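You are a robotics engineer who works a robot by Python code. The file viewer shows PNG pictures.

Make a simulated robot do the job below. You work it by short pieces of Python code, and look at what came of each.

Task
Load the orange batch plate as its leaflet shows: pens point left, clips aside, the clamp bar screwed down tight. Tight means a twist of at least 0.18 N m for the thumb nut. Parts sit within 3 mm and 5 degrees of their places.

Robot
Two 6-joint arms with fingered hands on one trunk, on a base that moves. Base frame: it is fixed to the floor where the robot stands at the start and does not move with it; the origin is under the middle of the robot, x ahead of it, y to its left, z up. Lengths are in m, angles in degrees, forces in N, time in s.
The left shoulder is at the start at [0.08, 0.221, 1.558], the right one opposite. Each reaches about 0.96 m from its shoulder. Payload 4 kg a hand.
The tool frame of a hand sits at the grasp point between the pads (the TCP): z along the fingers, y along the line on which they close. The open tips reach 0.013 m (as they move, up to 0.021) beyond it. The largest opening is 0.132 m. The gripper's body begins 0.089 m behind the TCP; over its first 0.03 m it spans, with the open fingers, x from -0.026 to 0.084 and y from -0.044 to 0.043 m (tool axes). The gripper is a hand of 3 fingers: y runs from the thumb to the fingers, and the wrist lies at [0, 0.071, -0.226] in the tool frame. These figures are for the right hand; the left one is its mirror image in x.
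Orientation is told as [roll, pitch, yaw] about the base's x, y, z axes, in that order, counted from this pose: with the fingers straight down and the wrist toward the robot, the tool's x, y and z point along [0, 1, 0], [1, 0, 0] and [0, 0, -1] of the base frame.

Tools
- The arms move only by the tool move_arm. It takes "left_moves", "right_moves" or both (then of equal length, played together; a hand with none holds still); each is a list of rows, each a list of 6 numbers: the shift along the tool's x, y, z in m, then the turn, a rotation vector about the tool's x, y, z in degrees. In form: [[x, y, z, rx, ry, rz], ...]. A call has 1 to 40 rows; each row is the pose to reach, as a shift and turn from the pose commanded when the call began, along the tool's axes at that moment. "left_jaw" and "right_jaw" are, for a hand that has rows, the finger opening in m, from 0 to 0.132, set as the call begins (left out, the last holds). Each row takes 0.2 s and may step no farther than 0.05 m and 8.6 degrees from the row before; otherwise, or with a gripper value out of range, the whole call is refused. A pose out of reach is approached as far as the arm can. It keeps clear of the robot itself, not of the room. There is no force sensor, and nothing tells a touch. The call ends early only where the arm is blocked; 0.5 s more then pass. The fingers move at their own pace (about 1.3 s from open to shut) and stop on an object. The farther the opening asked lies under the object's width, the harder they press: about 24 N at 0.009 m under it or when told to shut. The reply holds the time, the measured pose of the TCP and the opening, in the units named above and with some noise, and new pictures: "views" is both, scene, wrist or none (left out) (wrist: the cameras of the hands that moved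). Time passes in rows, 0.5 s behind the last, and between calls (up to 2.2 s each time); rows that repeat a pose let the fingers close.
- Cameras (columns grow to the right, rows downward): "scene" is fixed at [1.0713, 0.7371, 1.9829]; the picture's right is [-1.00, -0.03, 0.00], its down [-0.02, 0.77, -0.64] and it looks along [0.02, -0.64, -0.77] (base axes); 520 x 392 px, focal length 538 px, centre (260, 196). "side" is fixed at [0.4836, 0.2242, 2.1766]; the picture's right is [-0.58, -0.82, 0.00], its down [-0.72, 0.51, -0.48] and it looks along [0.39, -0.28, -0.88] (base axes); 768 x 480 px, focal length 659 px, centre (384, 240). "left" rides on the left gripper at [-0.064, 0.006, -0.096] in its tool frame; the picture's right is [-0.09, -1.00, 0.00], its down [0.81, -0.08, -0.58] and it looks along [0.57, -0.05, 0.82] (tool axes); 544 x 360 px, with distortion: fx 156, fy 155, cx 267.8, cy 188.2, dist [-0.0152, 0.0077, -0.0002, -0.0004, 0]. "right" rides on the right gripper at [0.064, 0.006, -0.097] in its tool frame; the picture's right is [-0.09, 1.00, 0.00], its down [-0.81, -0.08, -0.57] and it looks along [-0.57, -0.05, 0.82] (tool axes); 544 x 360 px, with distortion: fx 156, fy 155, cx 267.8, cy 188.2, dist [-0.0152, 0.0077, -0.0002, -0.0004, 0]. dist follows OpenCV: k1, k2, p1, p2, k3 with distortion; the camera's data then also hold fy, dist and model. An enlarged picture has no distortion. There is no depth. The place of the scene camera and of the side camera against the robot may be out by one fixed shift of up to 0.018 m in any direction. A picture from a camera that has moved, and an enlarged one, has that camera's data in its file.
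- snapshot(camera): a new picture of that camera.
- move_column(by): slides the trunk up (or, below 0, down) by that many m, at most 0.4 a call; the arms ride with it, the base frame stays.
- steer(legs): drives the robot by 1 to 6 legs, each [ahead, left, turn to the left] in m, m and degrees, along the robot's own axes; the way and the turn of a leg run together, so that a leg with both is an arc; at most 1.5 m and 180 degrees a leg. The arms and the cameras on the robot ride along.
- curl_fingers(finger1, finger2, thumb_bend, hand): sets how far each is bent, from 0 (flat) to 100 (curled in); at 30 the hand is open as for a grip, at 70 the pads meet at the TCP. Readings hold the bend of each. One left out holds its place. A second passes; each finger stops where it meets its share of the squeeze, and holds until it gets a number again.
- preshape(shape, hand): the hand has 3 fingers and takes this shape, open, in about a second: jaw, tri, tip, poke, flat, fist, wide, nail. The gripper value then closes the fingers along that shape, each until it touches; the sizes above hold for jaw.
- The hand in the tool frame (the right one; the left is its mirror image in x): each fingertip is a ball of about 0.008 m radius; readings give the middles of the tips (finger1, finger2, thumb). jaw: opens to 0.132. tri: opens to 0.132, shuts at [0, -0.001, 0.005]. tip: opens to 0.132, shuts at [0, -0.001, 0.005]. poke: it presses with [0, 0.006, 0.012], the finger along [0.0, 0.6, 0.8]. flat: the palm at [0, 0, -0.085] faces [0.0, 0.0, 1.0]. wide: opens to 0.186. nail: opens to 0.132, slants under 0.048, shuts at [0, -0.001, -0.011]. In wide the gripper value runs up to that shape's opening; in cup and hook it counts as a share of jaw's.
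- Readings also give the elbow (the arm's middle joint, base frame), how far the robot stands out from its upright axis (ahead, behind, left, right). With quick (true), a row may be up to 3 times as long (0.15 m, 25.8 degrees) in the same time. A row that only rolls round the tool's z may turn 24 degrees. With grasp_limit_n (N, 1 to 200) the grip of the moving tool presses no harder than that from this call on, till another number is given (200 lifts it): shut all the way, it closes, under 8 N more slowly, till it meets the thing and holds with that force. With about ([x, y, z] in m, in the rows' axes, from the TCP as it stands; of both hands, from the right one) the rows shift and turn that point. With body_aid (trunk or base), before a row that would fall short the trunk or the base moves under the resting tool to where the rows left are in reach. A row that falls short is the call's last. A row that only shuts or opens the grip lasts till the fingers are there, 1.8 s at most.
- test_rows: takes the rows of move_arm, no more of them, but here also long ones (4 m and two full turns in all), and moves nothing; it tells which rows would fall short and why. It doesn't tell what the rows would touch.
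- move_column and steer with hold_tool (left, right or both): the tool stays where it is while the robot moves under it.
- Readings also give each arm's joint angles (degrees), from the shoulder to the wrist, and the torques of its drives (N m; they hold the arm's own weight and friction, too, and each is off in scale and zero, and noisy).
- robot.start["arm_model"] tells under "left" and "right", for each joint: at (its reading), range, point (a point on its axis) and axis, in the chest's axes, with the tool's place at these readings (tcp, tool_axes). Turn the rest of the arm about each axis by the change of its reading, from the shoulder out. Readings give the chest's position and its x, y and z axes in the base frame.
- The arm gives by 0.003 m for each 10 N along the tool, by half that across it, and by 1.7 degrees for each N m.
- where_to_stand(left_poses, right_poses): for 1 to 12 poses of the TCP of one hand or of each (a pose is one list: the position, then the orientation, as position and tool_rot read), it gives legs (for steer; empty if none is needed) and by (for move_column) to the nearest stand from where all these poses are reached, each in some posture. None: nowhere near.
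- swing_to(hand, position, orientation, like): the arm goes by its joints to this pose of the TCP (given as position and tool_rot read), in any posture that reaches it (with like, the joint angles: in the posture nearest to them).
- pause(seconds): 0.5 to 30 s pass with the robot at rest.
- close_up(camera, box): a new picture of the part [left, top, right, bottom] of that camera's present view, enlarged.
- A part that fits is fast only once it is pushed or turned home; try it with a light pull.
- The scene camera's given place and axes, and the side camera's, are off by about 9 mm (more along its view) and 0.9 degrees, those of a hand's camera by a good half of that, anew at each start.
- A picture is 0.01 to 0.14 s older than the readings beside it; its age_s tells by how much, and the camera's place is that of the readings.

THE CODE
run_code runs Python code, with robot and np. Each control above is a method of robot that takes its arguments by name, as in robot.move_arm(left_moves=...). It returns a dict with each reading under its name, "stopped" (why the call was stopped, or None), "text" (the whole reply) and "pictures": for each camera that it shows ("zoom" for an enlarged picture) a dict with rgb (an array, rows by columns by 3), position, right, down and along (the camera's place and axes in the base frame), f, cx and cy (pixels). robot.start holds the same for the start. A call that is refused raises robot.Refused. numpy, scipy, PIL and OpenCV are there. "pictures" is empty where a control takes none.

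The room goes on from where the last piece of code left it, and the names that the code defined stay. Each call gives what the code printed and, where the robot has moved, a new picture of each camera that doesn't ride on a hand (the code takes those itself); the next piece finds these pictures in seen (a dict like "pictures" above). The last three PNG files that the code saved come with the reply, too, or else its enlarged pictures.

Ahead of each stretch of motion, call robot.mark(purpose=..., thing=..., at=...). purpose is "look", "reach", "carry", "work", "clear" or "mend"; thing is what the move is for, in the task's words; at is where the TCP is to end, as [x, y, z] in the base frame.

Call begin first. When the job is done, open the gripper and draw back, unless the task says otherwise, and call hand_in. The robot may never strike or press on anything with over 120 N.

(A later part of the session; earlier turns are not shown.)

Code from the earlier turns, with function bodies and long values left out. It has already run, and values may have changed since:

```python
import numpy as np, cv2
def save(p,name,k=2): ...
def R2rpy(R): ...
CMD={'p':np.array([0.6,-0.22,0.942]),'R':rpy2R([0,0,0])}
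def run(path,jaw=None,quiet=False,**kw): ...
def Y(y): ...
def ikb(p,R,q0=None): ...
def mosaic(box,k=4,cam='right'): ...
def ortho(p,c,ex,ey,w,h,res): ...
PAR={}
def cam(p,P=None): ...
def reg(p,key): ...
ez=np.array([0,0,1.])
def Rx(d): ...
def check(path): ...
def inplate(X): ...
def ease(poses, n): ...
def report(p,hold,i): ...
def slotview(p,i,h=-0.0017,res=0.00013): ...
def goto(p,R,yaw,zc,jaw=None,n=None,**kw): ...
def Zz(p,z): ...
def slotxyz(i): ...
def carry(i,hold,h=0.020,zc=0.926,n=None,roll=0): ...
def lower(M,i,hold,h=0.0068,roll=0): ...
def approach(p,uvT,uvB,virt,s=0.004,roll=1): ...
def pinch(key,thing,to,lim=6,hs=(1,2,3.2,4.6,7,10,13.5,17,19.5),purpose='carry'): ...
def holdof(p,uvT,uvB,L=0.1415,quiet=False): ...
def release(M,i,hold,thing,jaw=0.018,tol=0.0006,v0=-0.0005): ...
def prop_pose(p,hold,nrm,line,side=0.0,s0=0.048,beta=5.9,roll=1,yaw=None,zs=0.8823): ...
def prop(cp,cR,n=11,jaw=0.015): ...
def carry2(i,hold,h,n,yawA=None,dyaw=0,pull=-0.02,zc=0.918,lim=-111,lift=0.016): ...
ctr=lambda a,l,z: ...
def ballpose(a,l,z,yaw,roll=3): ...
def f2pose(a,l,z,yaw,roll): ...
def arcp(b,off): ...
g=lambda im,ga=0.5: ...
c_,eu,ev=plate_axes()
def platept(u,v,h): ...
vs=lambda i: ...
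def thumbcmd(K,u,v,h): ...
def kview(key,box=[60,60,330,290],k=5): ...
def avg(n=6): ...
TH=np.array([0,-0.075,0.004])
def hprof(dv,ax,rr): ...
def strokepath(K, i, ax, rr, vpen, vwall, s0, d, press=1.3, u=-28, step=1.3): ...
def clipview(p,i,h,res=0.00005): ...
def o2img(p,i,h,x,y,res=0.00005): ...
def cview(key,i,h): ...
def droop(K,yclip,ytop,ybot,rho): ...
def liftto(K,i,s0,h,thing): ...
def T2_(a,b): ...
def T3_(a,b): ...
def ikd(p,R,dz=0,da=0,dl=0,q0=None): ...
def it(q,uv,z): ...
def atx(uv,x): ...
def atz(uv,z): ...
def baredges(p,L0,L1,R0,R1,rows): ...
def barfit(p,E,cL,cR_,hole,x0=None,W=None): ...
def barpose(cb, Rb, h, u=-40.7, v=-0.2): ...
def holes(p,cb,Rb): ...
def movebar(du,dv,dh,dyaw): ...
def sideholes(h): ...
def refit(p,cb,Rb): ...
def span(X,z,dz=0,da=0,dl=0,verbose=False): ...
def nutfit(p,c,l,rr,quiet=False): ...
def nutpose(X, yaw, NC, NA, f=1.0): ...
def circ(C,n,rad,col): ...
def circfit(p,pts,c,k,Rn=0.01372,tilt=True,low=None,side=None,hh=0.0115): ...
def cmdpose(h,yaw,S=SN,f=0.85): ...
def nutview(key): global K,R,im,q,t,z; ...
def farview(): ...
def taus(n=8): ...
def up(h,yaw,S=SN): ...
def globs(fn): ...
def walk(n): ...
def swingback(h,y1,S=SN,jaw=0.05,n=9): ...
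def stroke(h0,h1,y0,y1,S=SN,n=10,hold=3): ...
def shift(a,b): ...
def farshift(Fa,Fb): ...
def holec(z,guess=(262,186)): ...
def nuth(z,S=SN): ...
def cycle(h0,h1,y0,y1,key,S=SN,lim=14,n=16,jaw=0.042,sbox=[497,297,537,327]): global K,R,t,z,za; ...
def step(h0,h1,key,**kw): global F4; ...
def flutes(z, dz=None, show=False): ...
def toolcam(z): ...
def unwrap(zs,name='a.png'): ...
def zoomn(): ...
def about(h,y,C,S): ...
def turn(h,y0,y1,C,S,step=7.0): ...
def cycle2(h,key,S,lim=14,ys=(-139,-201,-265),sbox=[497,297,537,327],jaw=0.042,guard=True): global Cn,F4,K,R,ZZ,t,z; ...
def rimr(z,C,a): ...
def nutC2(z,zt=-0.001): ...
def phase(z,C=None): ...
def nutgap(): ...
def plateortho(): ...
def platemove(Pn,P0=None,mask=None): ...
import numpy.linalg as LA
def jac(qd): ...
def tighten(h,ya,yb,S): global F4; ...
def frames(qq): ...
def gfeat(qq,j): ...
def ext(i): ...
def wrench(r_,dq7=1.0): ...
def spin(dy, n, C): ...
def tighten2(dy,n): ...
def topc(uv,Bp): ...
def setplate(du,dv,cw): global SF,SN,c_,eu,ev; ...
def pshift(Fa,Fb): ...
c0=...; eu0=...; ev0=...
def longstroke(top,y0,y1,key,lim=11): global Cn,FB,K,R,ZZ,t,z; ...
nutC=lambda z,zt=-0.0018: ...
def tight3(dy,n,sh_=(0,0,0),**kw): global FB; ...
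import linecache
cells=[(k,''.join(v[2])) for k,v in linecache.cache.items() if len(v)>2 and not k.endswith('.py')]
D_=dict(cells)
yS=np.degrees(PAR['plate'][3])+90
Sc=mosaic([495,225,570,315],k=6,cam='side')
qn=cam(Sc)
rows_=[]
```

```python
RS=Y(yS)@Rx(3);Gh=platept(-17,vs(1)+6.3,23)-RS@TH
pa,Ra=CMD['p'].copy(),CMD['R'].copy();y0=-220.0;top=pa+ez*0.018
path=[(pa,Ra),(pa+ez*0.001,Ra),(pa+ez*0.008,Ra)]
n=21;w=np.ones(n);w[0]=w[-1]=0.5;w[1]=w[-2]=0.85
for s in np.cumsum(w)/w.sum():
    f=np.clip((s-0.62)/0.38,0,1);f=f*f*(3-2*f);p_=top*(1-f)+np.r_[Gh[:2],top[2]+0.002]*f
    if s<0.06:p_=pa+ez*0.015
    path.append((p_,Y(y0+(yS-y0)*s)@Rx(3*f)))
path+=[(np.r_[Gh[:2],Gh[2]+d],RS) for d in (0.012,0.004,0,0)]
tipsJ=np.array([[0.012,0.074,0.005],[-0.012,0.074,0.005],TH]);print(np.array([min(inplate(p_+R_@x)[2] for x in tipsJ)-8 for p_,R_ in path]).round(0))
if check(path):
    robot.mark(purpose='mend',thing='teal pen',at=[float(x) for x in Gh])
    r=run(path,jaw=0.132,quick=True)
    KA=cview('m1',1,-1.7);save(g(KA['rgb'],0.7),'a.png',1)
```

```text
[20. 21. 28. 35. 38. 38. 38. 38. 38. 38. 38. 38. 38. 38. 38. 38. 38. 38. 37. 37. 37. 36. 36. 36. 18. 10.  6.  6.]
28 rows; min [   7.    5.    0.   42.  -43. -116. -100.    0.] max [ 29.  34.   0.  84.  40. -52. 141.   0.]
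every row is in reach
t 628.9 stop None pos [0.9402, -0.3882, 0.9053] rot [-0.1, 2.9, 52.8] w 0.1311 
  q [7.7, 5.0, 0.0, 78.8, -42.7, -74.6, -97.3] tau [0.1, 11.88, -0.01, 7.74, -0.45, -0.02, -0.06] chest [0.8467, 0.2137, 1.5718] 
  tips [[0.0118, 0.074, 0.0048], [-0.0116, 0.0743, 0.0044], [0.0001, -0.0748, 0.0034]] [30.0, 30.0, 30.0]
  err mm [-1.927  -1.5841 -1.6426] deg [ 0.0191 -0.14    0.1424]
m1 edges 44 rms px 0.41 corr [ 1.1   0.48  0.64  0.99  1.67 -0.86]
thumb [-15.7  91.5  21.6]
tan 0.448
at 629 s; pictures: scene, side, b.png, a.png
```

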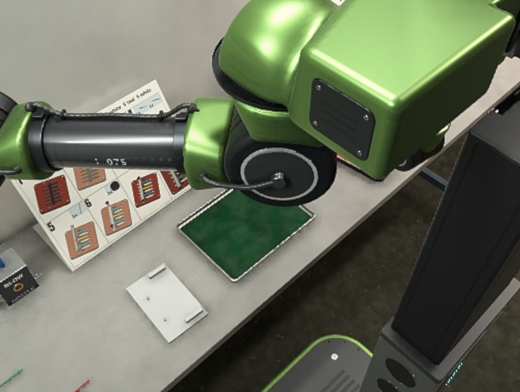

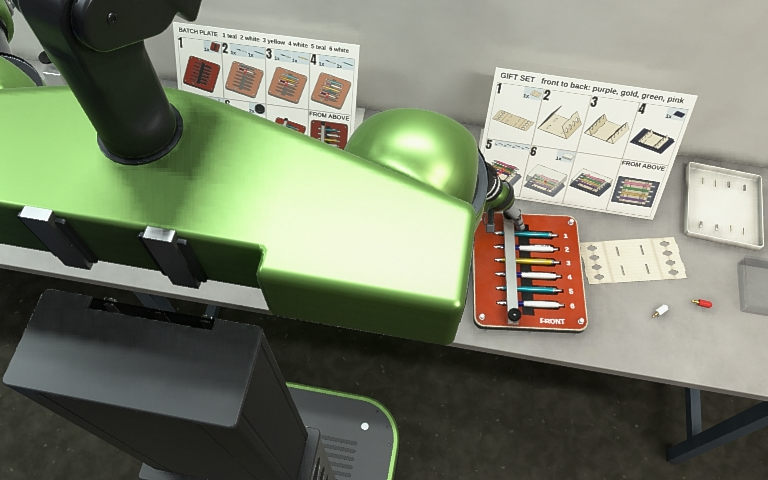

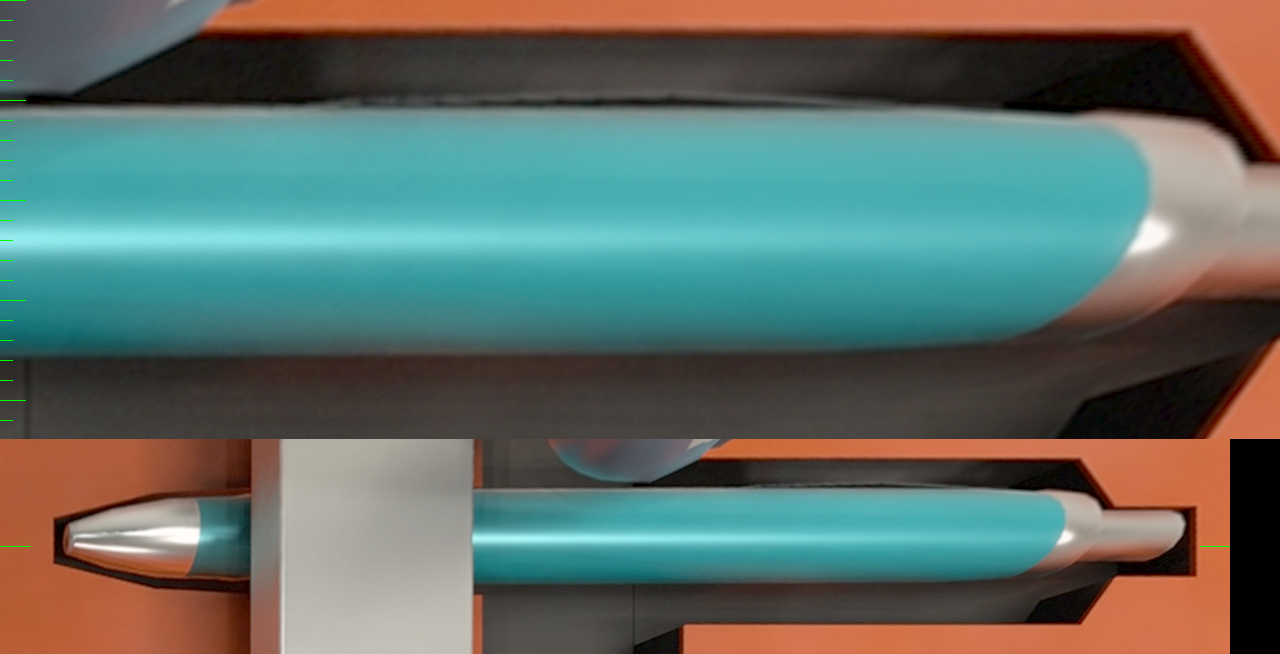

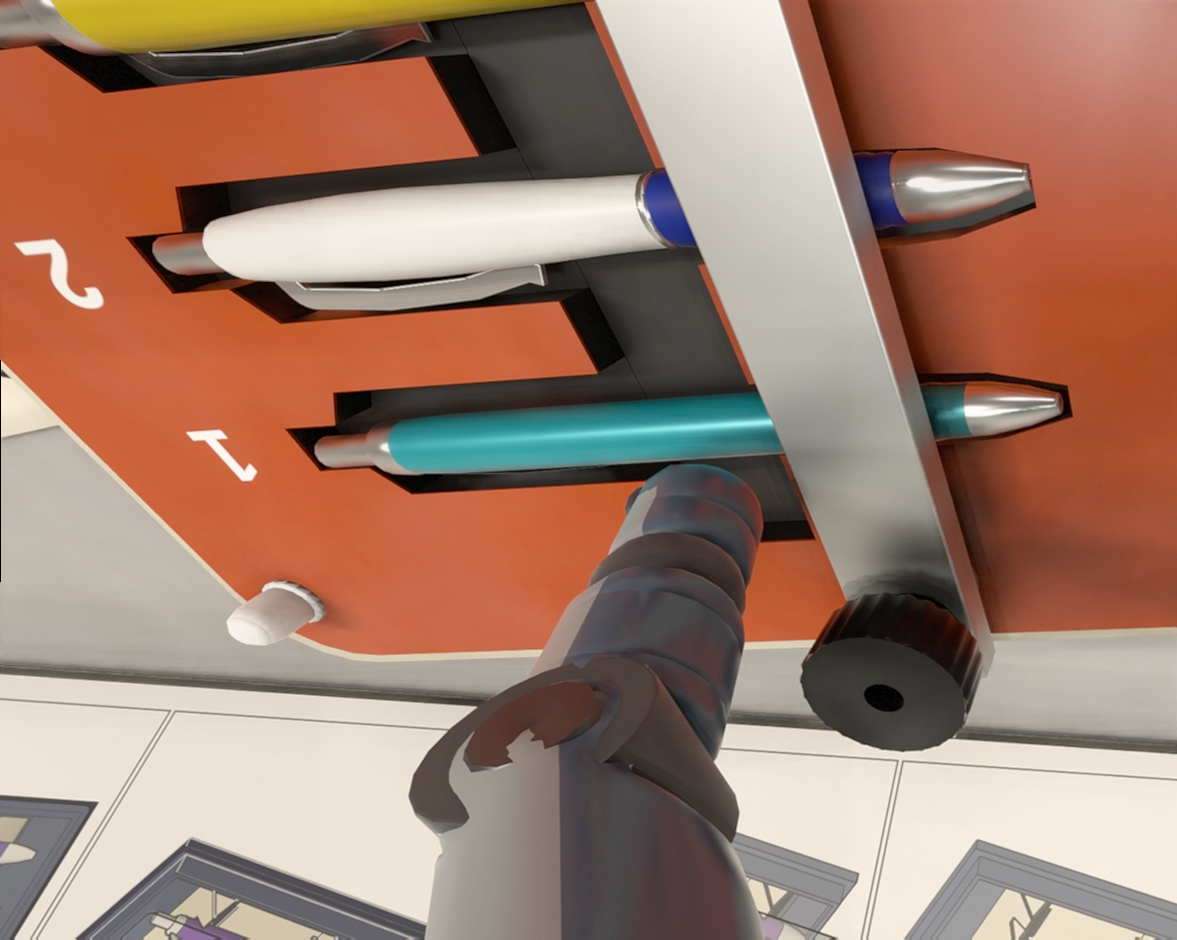

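```python
print(droop(KA,93,108,353,10.06))
P=strokepath(KA,1,-1.7,13.5,1.5,-1.4,6.0,6.8,press=1.5,u=-16.5)
robot.mark(purpose='work',thing='teal pen',at=[float(x) for x in P[-1][0]])
r=run([thumbcmd(KA,-16.5,vs(1)+6.2,17)]+P);print(wrench(r,0)[0][:3].round(1))
KB=cview('m1b',1,-1.7)
def sideclips(ids,name='c.png'):
    Sc=mosaic([520,225,570,315],k=6,cam='side');reg(Sc,'side');qn=cam(Sc)
    save(np.vstack([g(ortho(qn,platept(40,vs(i)+2,-1.7),eu,ev,0.07,0.022,0.0001),0.45) for i in ids]),name,1.0)
sideclips((1,2))
```

```text
(1.48, 30.7)
t 631.4 stop None pos [0.9347, -0.3819, 0.8947] rot [-0.1, 3.1, 52.9] w 0.1318 
  q [7.8, 4.1, 0.0, 78.0, -43.3, -73.2, -96.0] tau [0.22, 9.04, -0.37, 7.48, -0.11, -0.46, -0.23] chest [0.8469, 0.2139, 1.5718] 
  tips [[0.0118, 0.074, 0.0048], [-0.0116, 0.0743, 0.0044], [0.0001, -0.0748, 0.0034]] [30.0, 30.0, 25.0]
  err mm [-2.0439 -0.4358 -0.9038] deg [-0.14   -0.019   0.2425]
[ 1.3  1.3 -0.1]
m1b edges 44 rms px 0.42 corr [-0.12  0.05  0.3   0.47  0.86 -0.16]
thumb [-16.8  83.7  11.3]
tan 0.568
at 631 s; pictures: scene, side, b.png, c.png
```

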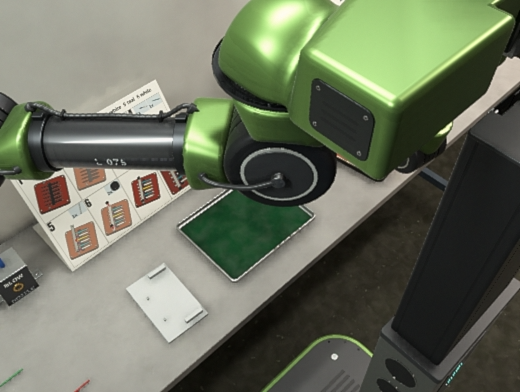

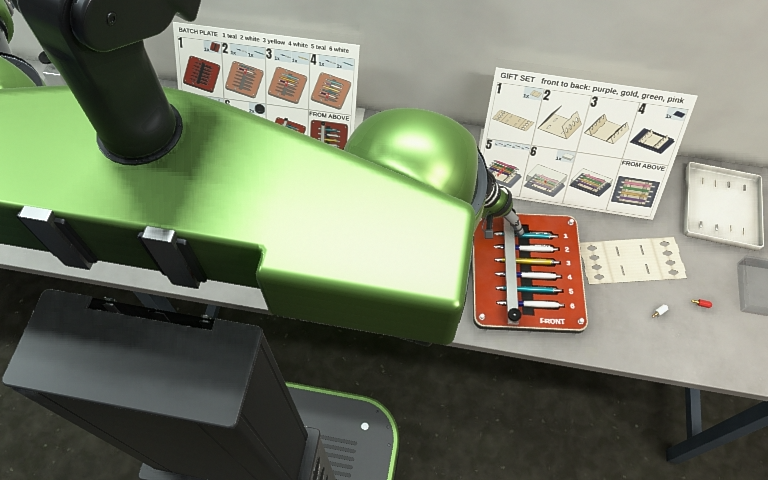

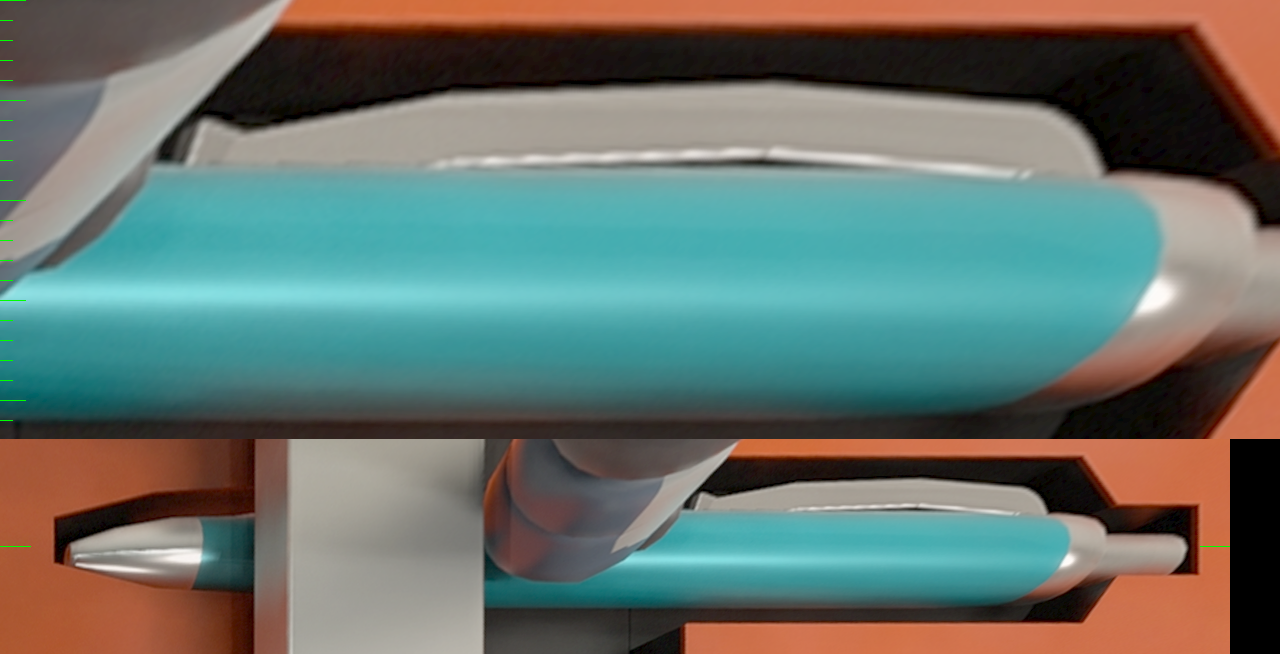

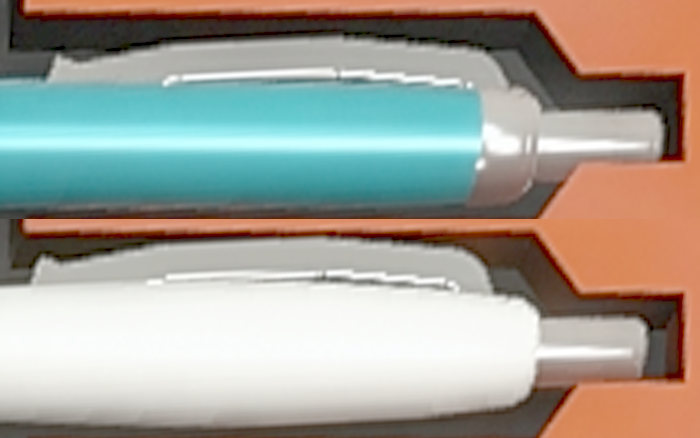

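```python
print('pen1',droop(KB,81,167,418,10.06))
def liftto(K,i,s0,h,thing,u=-16.5):
    p0=CMD['p'].copy();Rc=CMD['R']
    G,_=thumbcmd(K,u,vs(i)+s0,h);d_=G-p0;d_[2]=0;zt=max(p0[2]+0.010,G[2]+0.001)
    fs=[(0.1,zt-0.001),(0.38,zt),(0.7,zt),(0.92,zt),(1,G[2]+0.0005),(1,G[2])] if LA.norm(d_)>0.04 else [(0.15,zt-0.001),(0.55,zt),(0.9,zt),(1,G[2]+0.0005),(1,G[2])]
    path=[(p0+ez*x,Rc) for x in (0.0006,0.0015,0.003,0.006)]+[(np.r_[(p0+f*d_)[:2],z],Rc) for f,z in fs]
    robot.mark(purpose='reach',thing=thing,at=[float(x) for x in G])
    return run(path)
r=liftto(KB,3,6.0,18.5,'yellow pen')
KA=cview('m3',3,-1.7);sideclips((1,2,3))
```

```text
pen1 (-1.62, -2.2)
t 633.9 stop None pos [0.8872, -0.3463, 0.9009] rot [-0.2, 2.9, 52.9] w 0.1309 
  q [10.6, -5.2, 0.0, 89.4, -42.3, -73.0, -99.8] tau [0.0, 7.25, 0.0, 7.94, -0.44, 0.03, -0.1] chest [0.8465, 0.2139, 1.5718] 
  tips [[0.0118, 0.074, 0.0048], [-0.0116, 0.0743, 0.0044], [0.0001, -0.0748, 0.0034]] [30.0, 30.0, 30.0]
  err mm [-1.1226 -1.4457 -1.9273] deg [-0.0412 -0.2195  0.2475]
m3 edges 60 rms px 0.4 corr [ 0.9  -0.41 -0.41  0.22  2.16  0.54]
thumb [-16.8  23.1  17.8]
tan 0.466
at 634 s; pictures: scene, side, b.png, c.png
```

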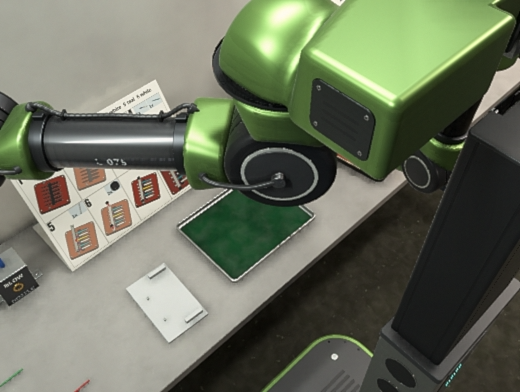

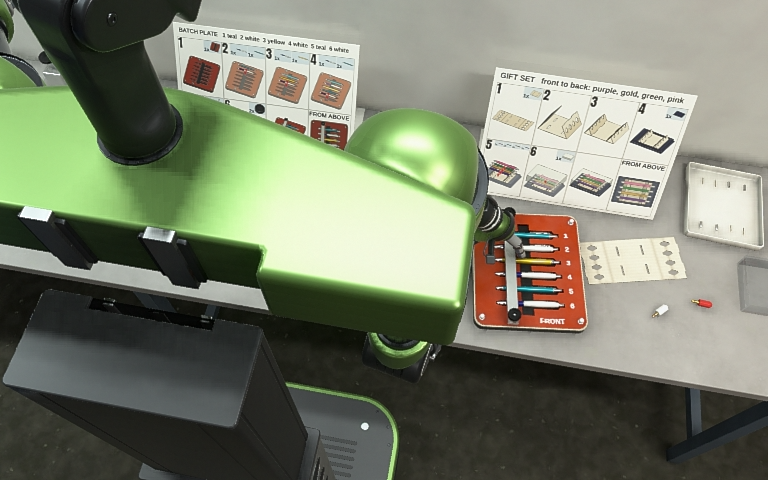

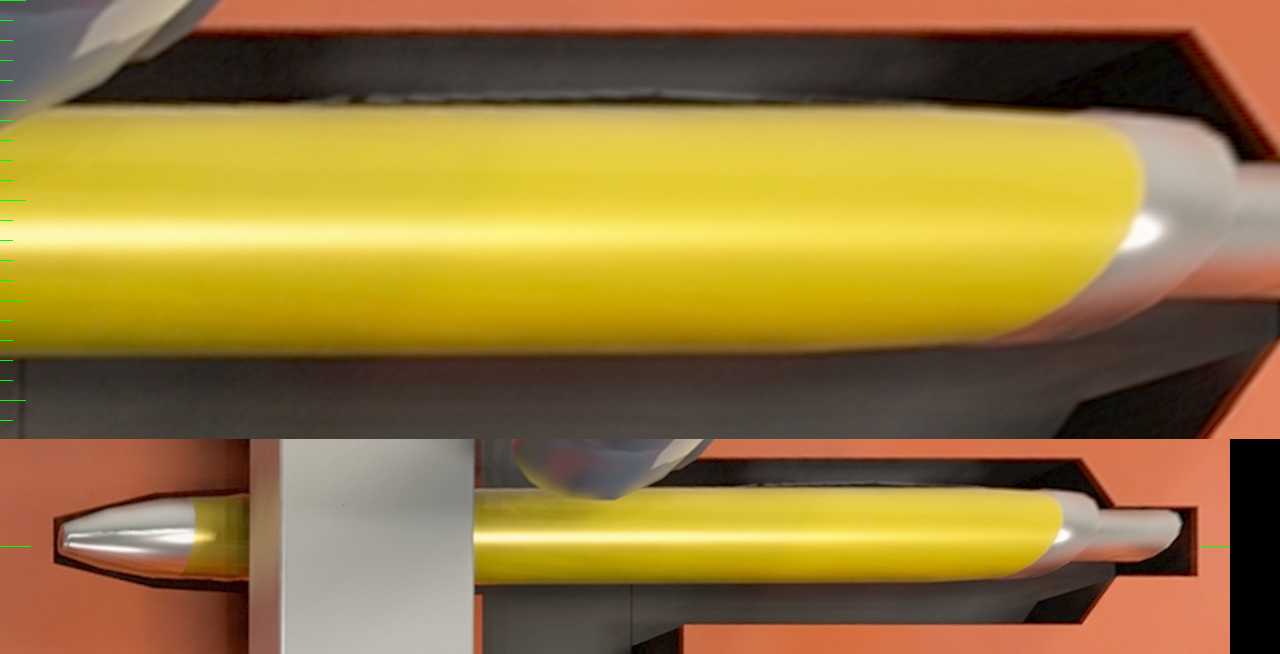

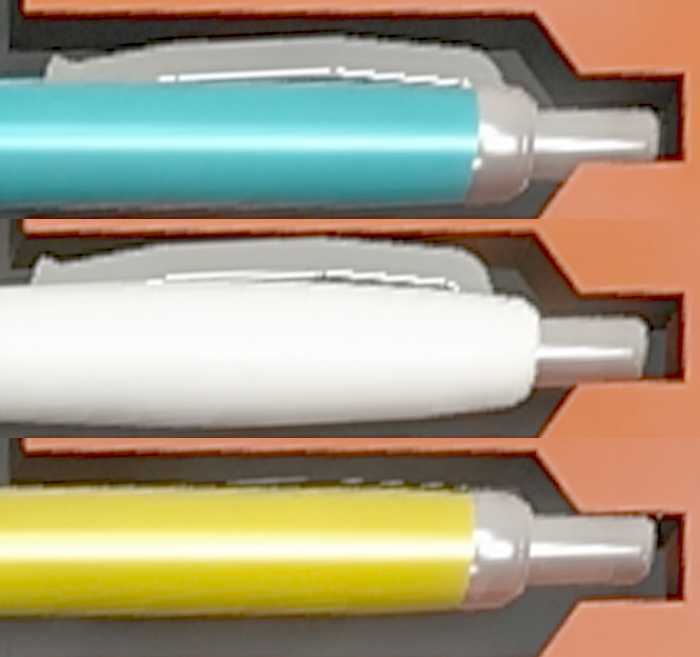

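```python
print(droop(KA,90,105,354,10.06))
P=strokepath(KA,3,-1.7,13.5,1.5,-1.4,6.0,6.6,press=1.5,u=-16.5)
robot.mark(purpose='work',thing='yellow pen',at=[float(x) for x in P[-1][0]])
r=run(P);print(wrench(r,0)[0][:3].round(1))
KB=cview('m3b',3,-1.7);sideclips((1,2,3))
```

```text
(1.52, 29.5)
t 636.1 stop None pos [0.8805, -0.3422, 0.8932] rot [-0.1, 3.2, 52.7] w 0.1311 
  q [11.0, -5.8, 0.0, 88.6, -42.9, -71.5, -99.0] tau [0.16, 5.56, -0.25, 7.22, -0.17, -0.34, -0.2] chest [0.8466, 0.2142, 1.5737] 
  tips [[0.0118, 0.074, 0.0048], [-0.0116, 0.0743, 0.0044], [-0.0002, -0.0761, 0.0044]] [30.0, 30.0, 20.0]
  err mm [-2.2711 -1.1583 -2.0963] deg [-0.2196  0.0418  0.0426]
[0.9 0.8 1.1]
m3b edges 61 rms px 0.46 corr [ 0.96 -0.37  0.85  1.63  1.27  0.55]
thumb [-15.5  16.7  10.5]
tan 0.563
at 636 s; pictures: scene, side, b.png, c.png
```

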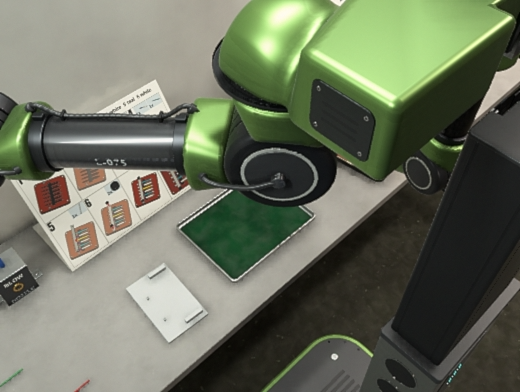

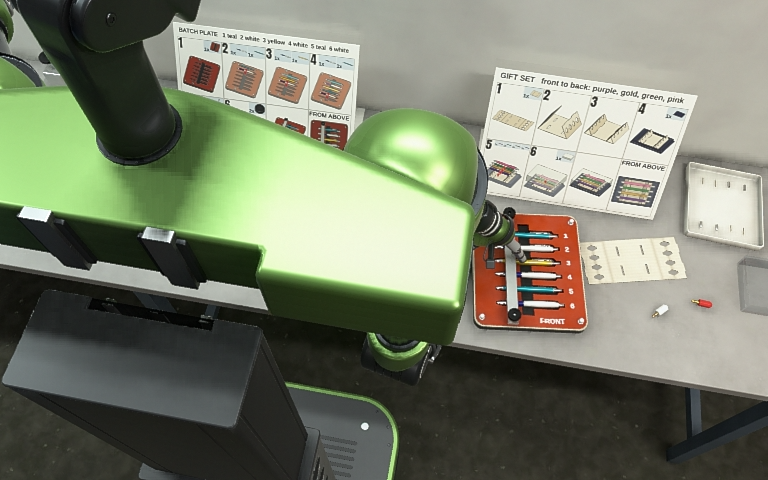

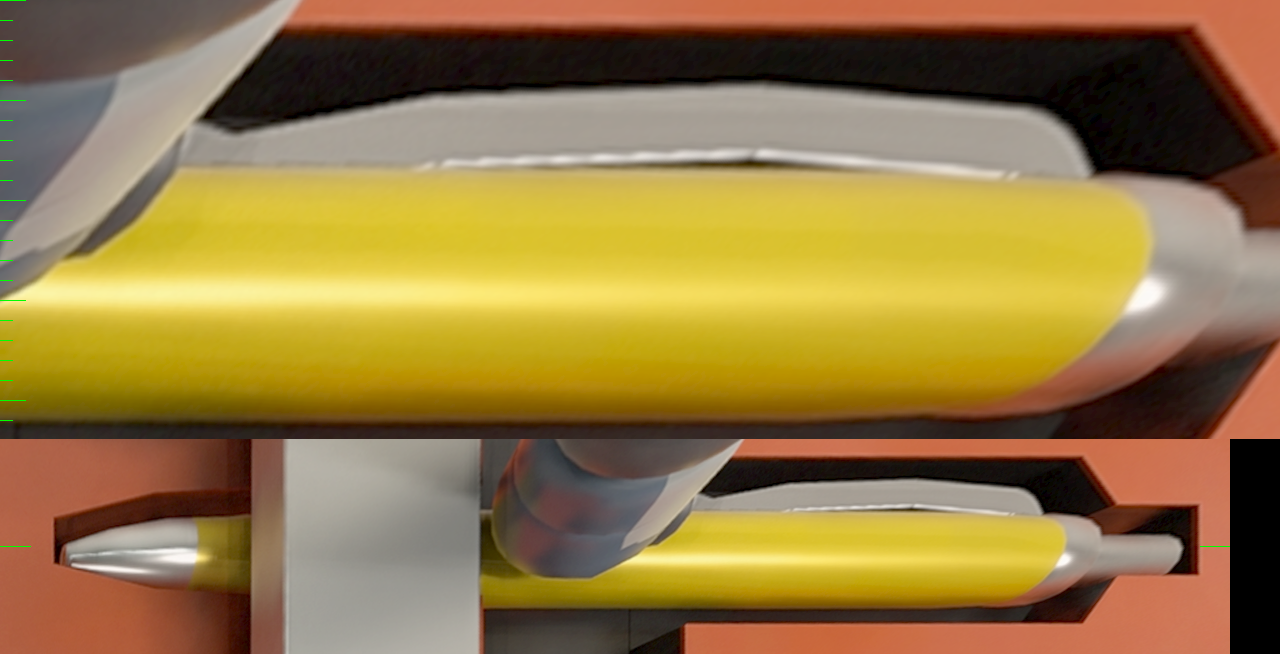

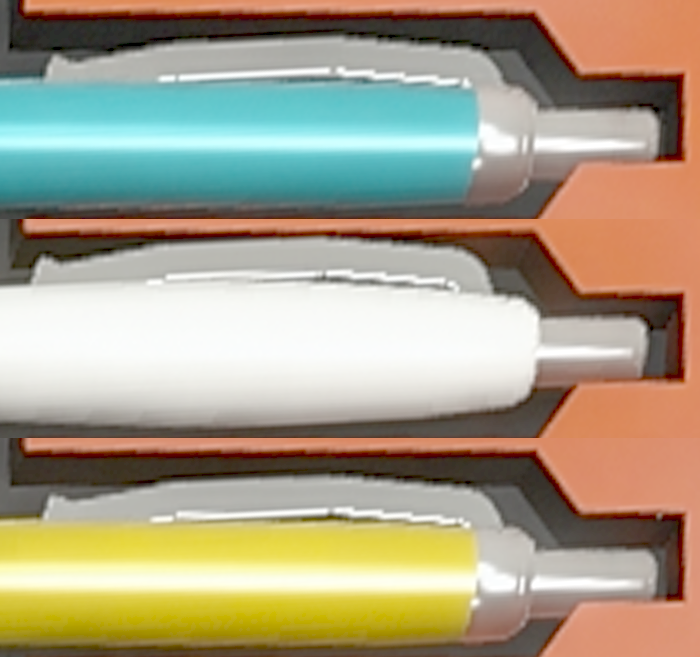

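```python
print('pen3',droop(KB,82,168,419,10.06))
r=liftto(KB,4,5.3,19.0,'white pen',u=-17.5)
KA=cview('m4',4,-0.7);sideclips((2,3,4))
```

```text
pen3 (-1.68, -2.2)
t 638.3 stop None pos [0.8612, -0.3224, 0.9012] rot [-0.1, 2.9, 52.8] w 0.1311 
  q [12.3, -10.1, 0.0, 94.1, -42.1, -71.7, -100.9] tau [0.27, 5.86, -0.36, 8.4, -0.43, 0.03, -0.19] chest [0.8464, 0.2137, 1.5737] 
  tips [[0.0118, 0.074, 0.0048], [-0.0116, 0.0743, 0.0044], [-0.0003, -0.0749, 0.0042]] [30.0, 30.0, 30.0]
  err mm [-0.2615 -0.1367 -2.5782] deg [ 0.0191 -0.14    0.1424]
m4 edges 71 rms px 0.4 corr [-0.21 -0.15  1.33  0.19  2.45 -2.54]
thumb [-18.6 -11.   17.4]
tan 0.472
at 638 s; pictures: scene, side, b.png, c.png
```

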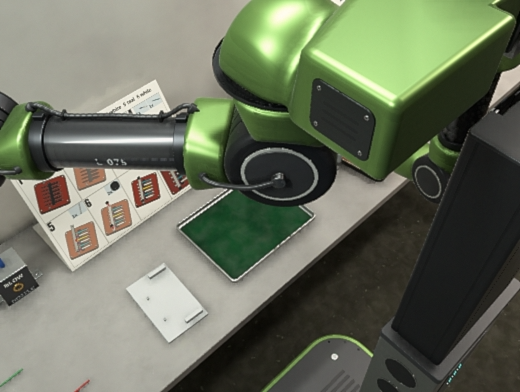

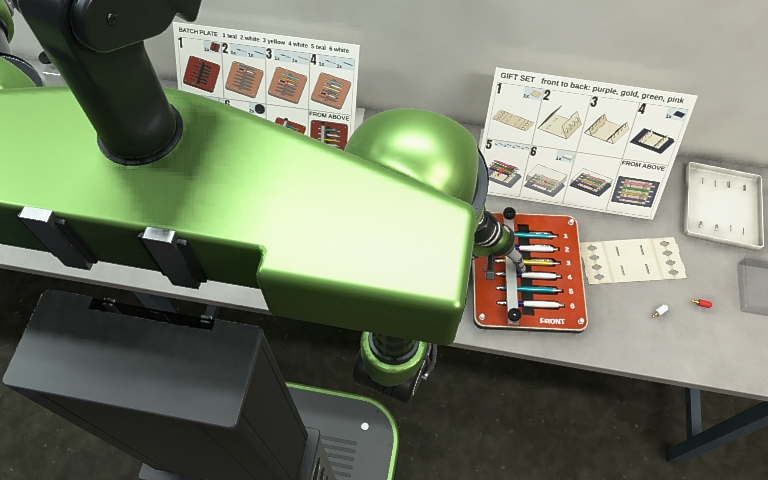

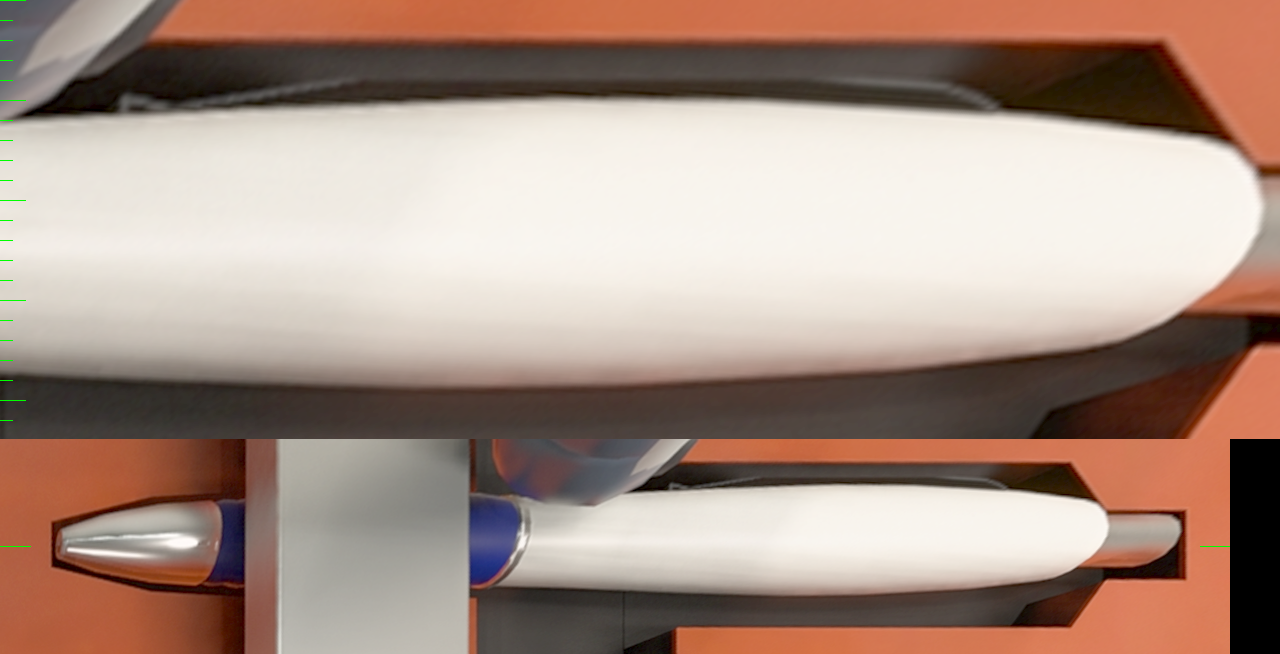

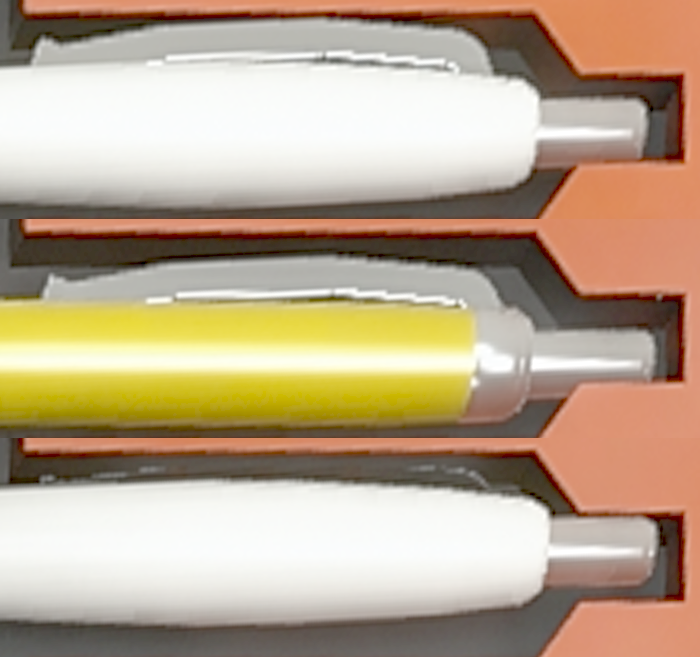

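```python
print(droop(KA,76,96,389,10.75))
P=strokepath(KA,4,-0.7,13.9,0.9,-1.2,5.2,5.5,press=1.5,u=-18)[1:]
robot.mark(purpose='work',thing='white pen',at=[float(x) for x in P[-1][0]])
r=run([thumbcmd(KA,-18,vs(4)+5.4,15.2)]+P);print(wrench(r,0)[0][:3].round(1))
KB=cview('m4b',4,-0.7);sideclips((2,3,4))
```

```text
(0.88, 23.4)
t 640.3 stop None pos [0.8567, -0.32, 0.8947] rot [-0.1, 3.0, 52.8] w 0.1312 
  q [12.9, -10.6, 0.0, 93.6, -42.3, -70.5, -100.6] tau [0.26, 4.98, -0.17, 8.05, -0.37, -0.08, -0.2] chest [0.8463, 0.214, 1.5737] 
  tips [[0.0118, 0.074, 0.0048], [-0.0116, 0.0743, 0.0044], [-0.0003, -0.0749, 0.0042]] [30.0, 30.0, 30.0]
  err mm [ 0.6083 -1.1213 -3.3377] deg [-0.0605 -0.0795  0.1424]
[ 0.2  0.  -0.3]
m4b edges 62 rms px 0.44 corr [-1.08  0.08  0.3   1.27  3.74 -0.78]
thumb [-17.3 -16.7  11.9]
tan 0.551
at 640 s; pictures: scene, side, b.png, c.png
```

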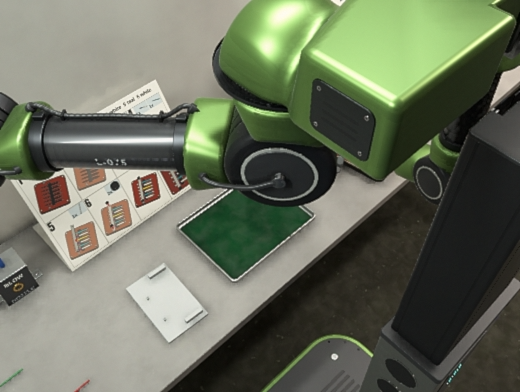

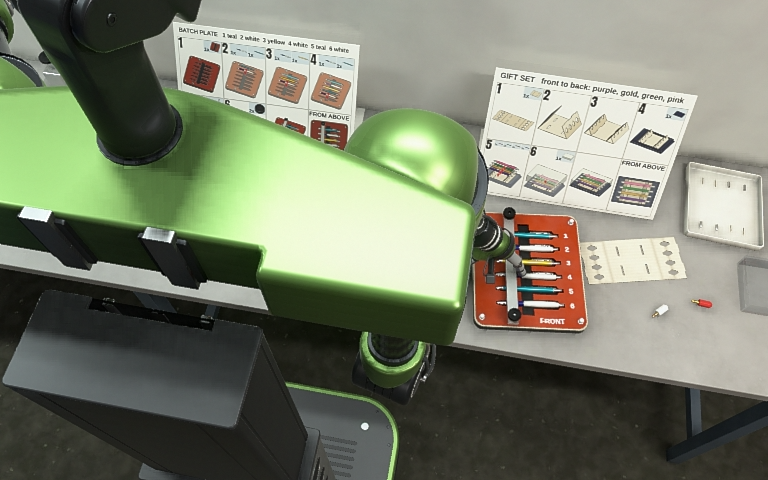

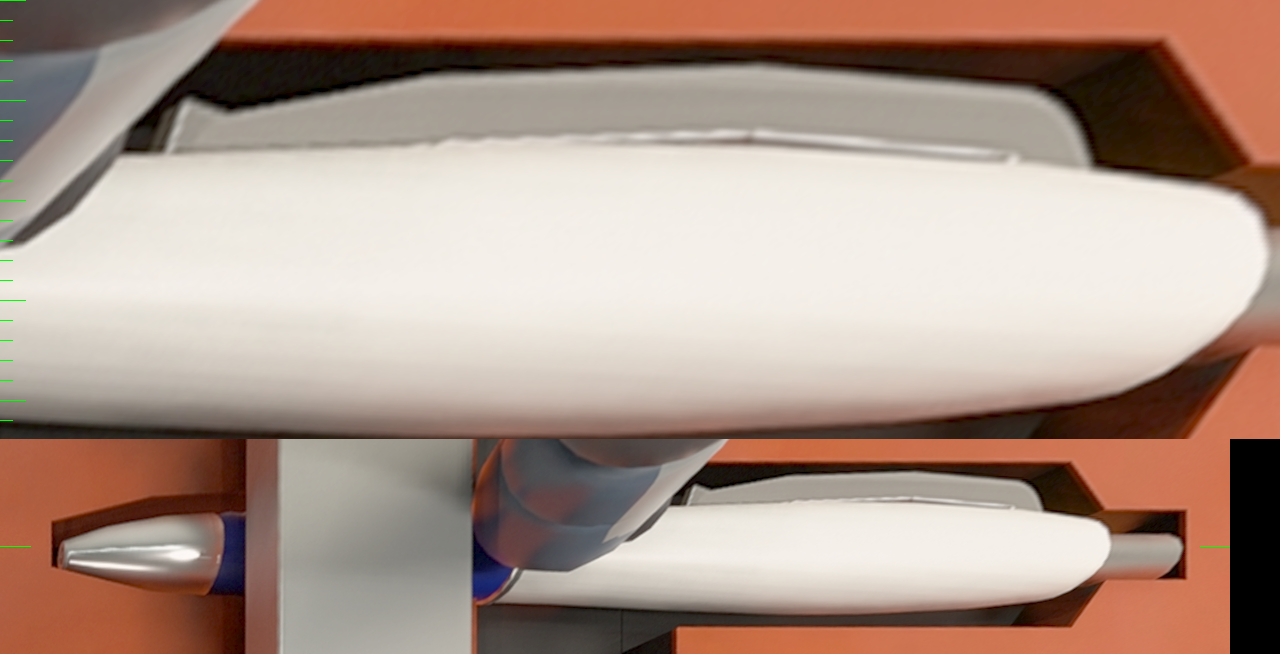

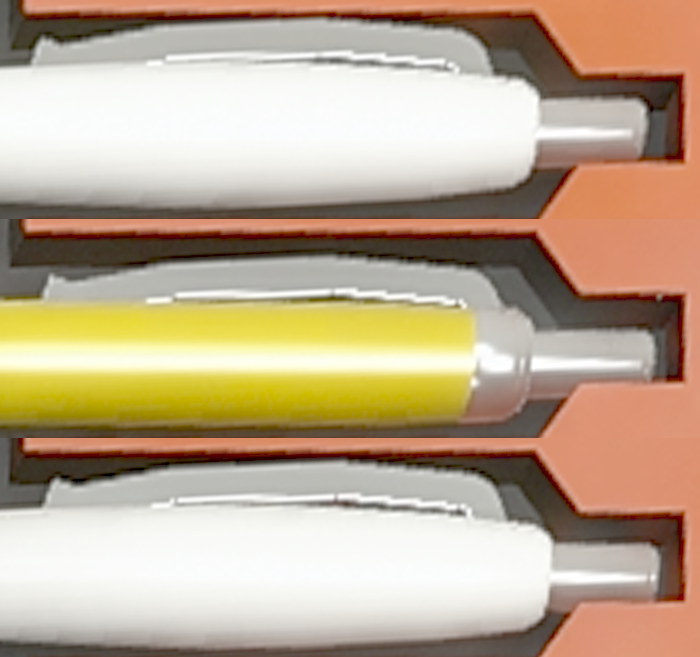

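```python
print('pen4',droop(KB,62,140,437,10.75))
r=liftto(KB,5,6.0,18.8,'teal pen',u=-16.5)
KA=cview('m5',5,-1.7);sideclips((3,4,5))
```

```text
pen4 (-1.43, -2.9)
t 642.3 stop None pos [0.8315, -0.3038, 0.9018] rot [-0.1, 2.9, 52.7] w 0.1312 
  q [15.5, -14.8, 0.0, 98.4, -41.7, -69.2, -103.1] tau [0.24, 3.97, -0.13, 8.22, -0.5, 0.03, -0.08] chest [0.8461, 0.2141, 1.5737] 
  tips [[0.0118, 0.074, 0.0048], [-0.0116, 0.0743, 0.0044], [-0.0003, -0.0749, 0.0042]] [30.0, 30.0, 30.0]
  err mm [-1.6245 -1.3755 -3.1767] deg [ 0.019  -0.14    0.0424]
m5 edges 73 rms px 0.3 corr [ 0.53  0.29  0.51  0.75  0.71 -0.1 ]
thumb [-15.2 -46.3  18.6]
tan 0.478
at 642 s; pictures: scene, side, b.png, c.png
```

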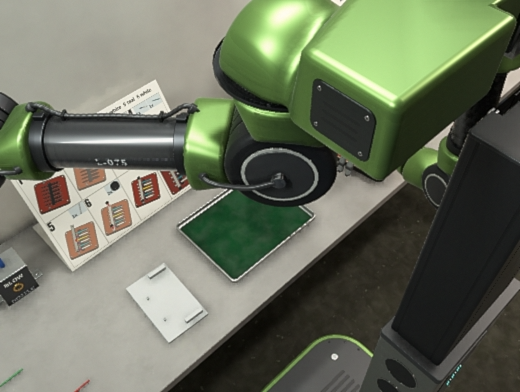

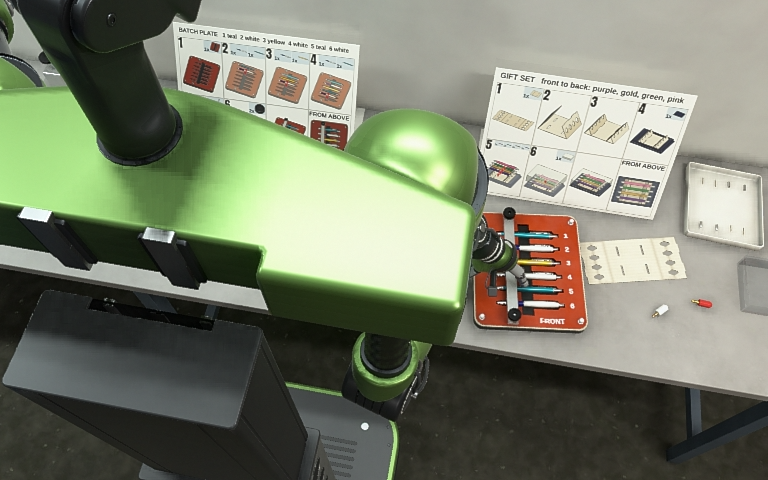

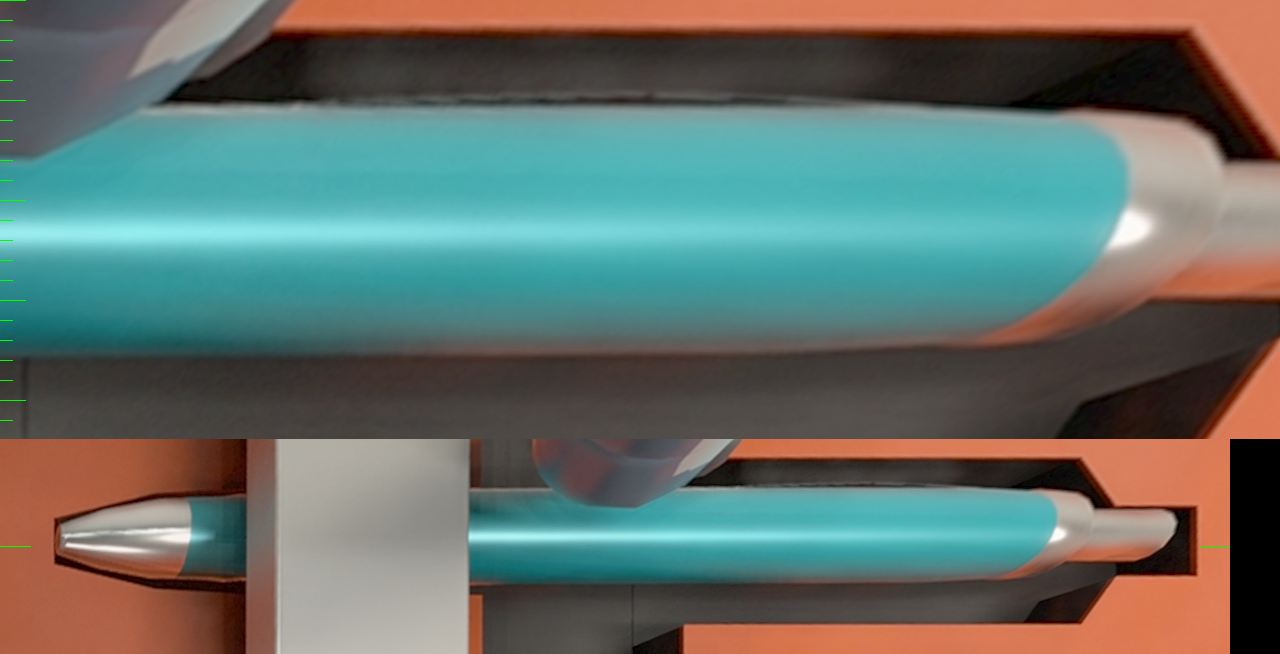

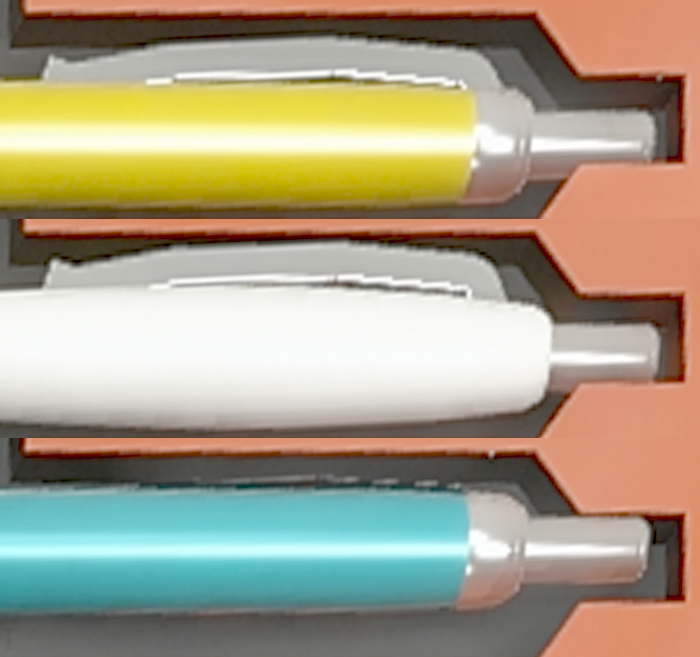

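```python
print(droop(KA,90,104,353,10.06))
P=strokepath(KA,5,-1.7,13.5,1.55,-1.4,5.8,6.3,press=1.5,u=-16.5)
robot.mark(purpose='work',thing='teal pen',at=[float(x) for x in P[-1][0]])
r=run(P);print(wrench(r,0)[0][:3].round(1))
KB=cview('m5b',5,-1.7);sideclips((3,4,5))
```

```text
(1.57, 29.4)
t 644.2 stop None pos [0.8286, -0.2993, 0.8951] rot [-0.1, 3.0, 52.8] w 0.1315 
  q [15.2, -15.4, 0.0, 97.4, -42.3, -68.3, -101.8] tau [-0.43, 3.21, -0.26, 7.9, -0.25, -0.16, -0.15] chest [0.8462, 0.2142, 1.5737] 
  tips [[0.0118, 0.074, 0.0048], [-0.0116, 0.0743, 0.0044], [-0.0006, -0.0756, 0.0038]] [30.0, 30.0, 29.0]
  err mm [-1.2157 -0.9951 -1.5911] deg [-0.0605 -0.0795  0.1424]
[ 0.2  0.9 -0.8]
m5b edges 54 rms px 0.31 corr [-0.65 -0.21  0.35  0.08  2.7  -0.18]
thumb [-18.2 -50.8  10.8]
tan 0.554
at 644 s; pictures: scene, side, b.png, c.png
```

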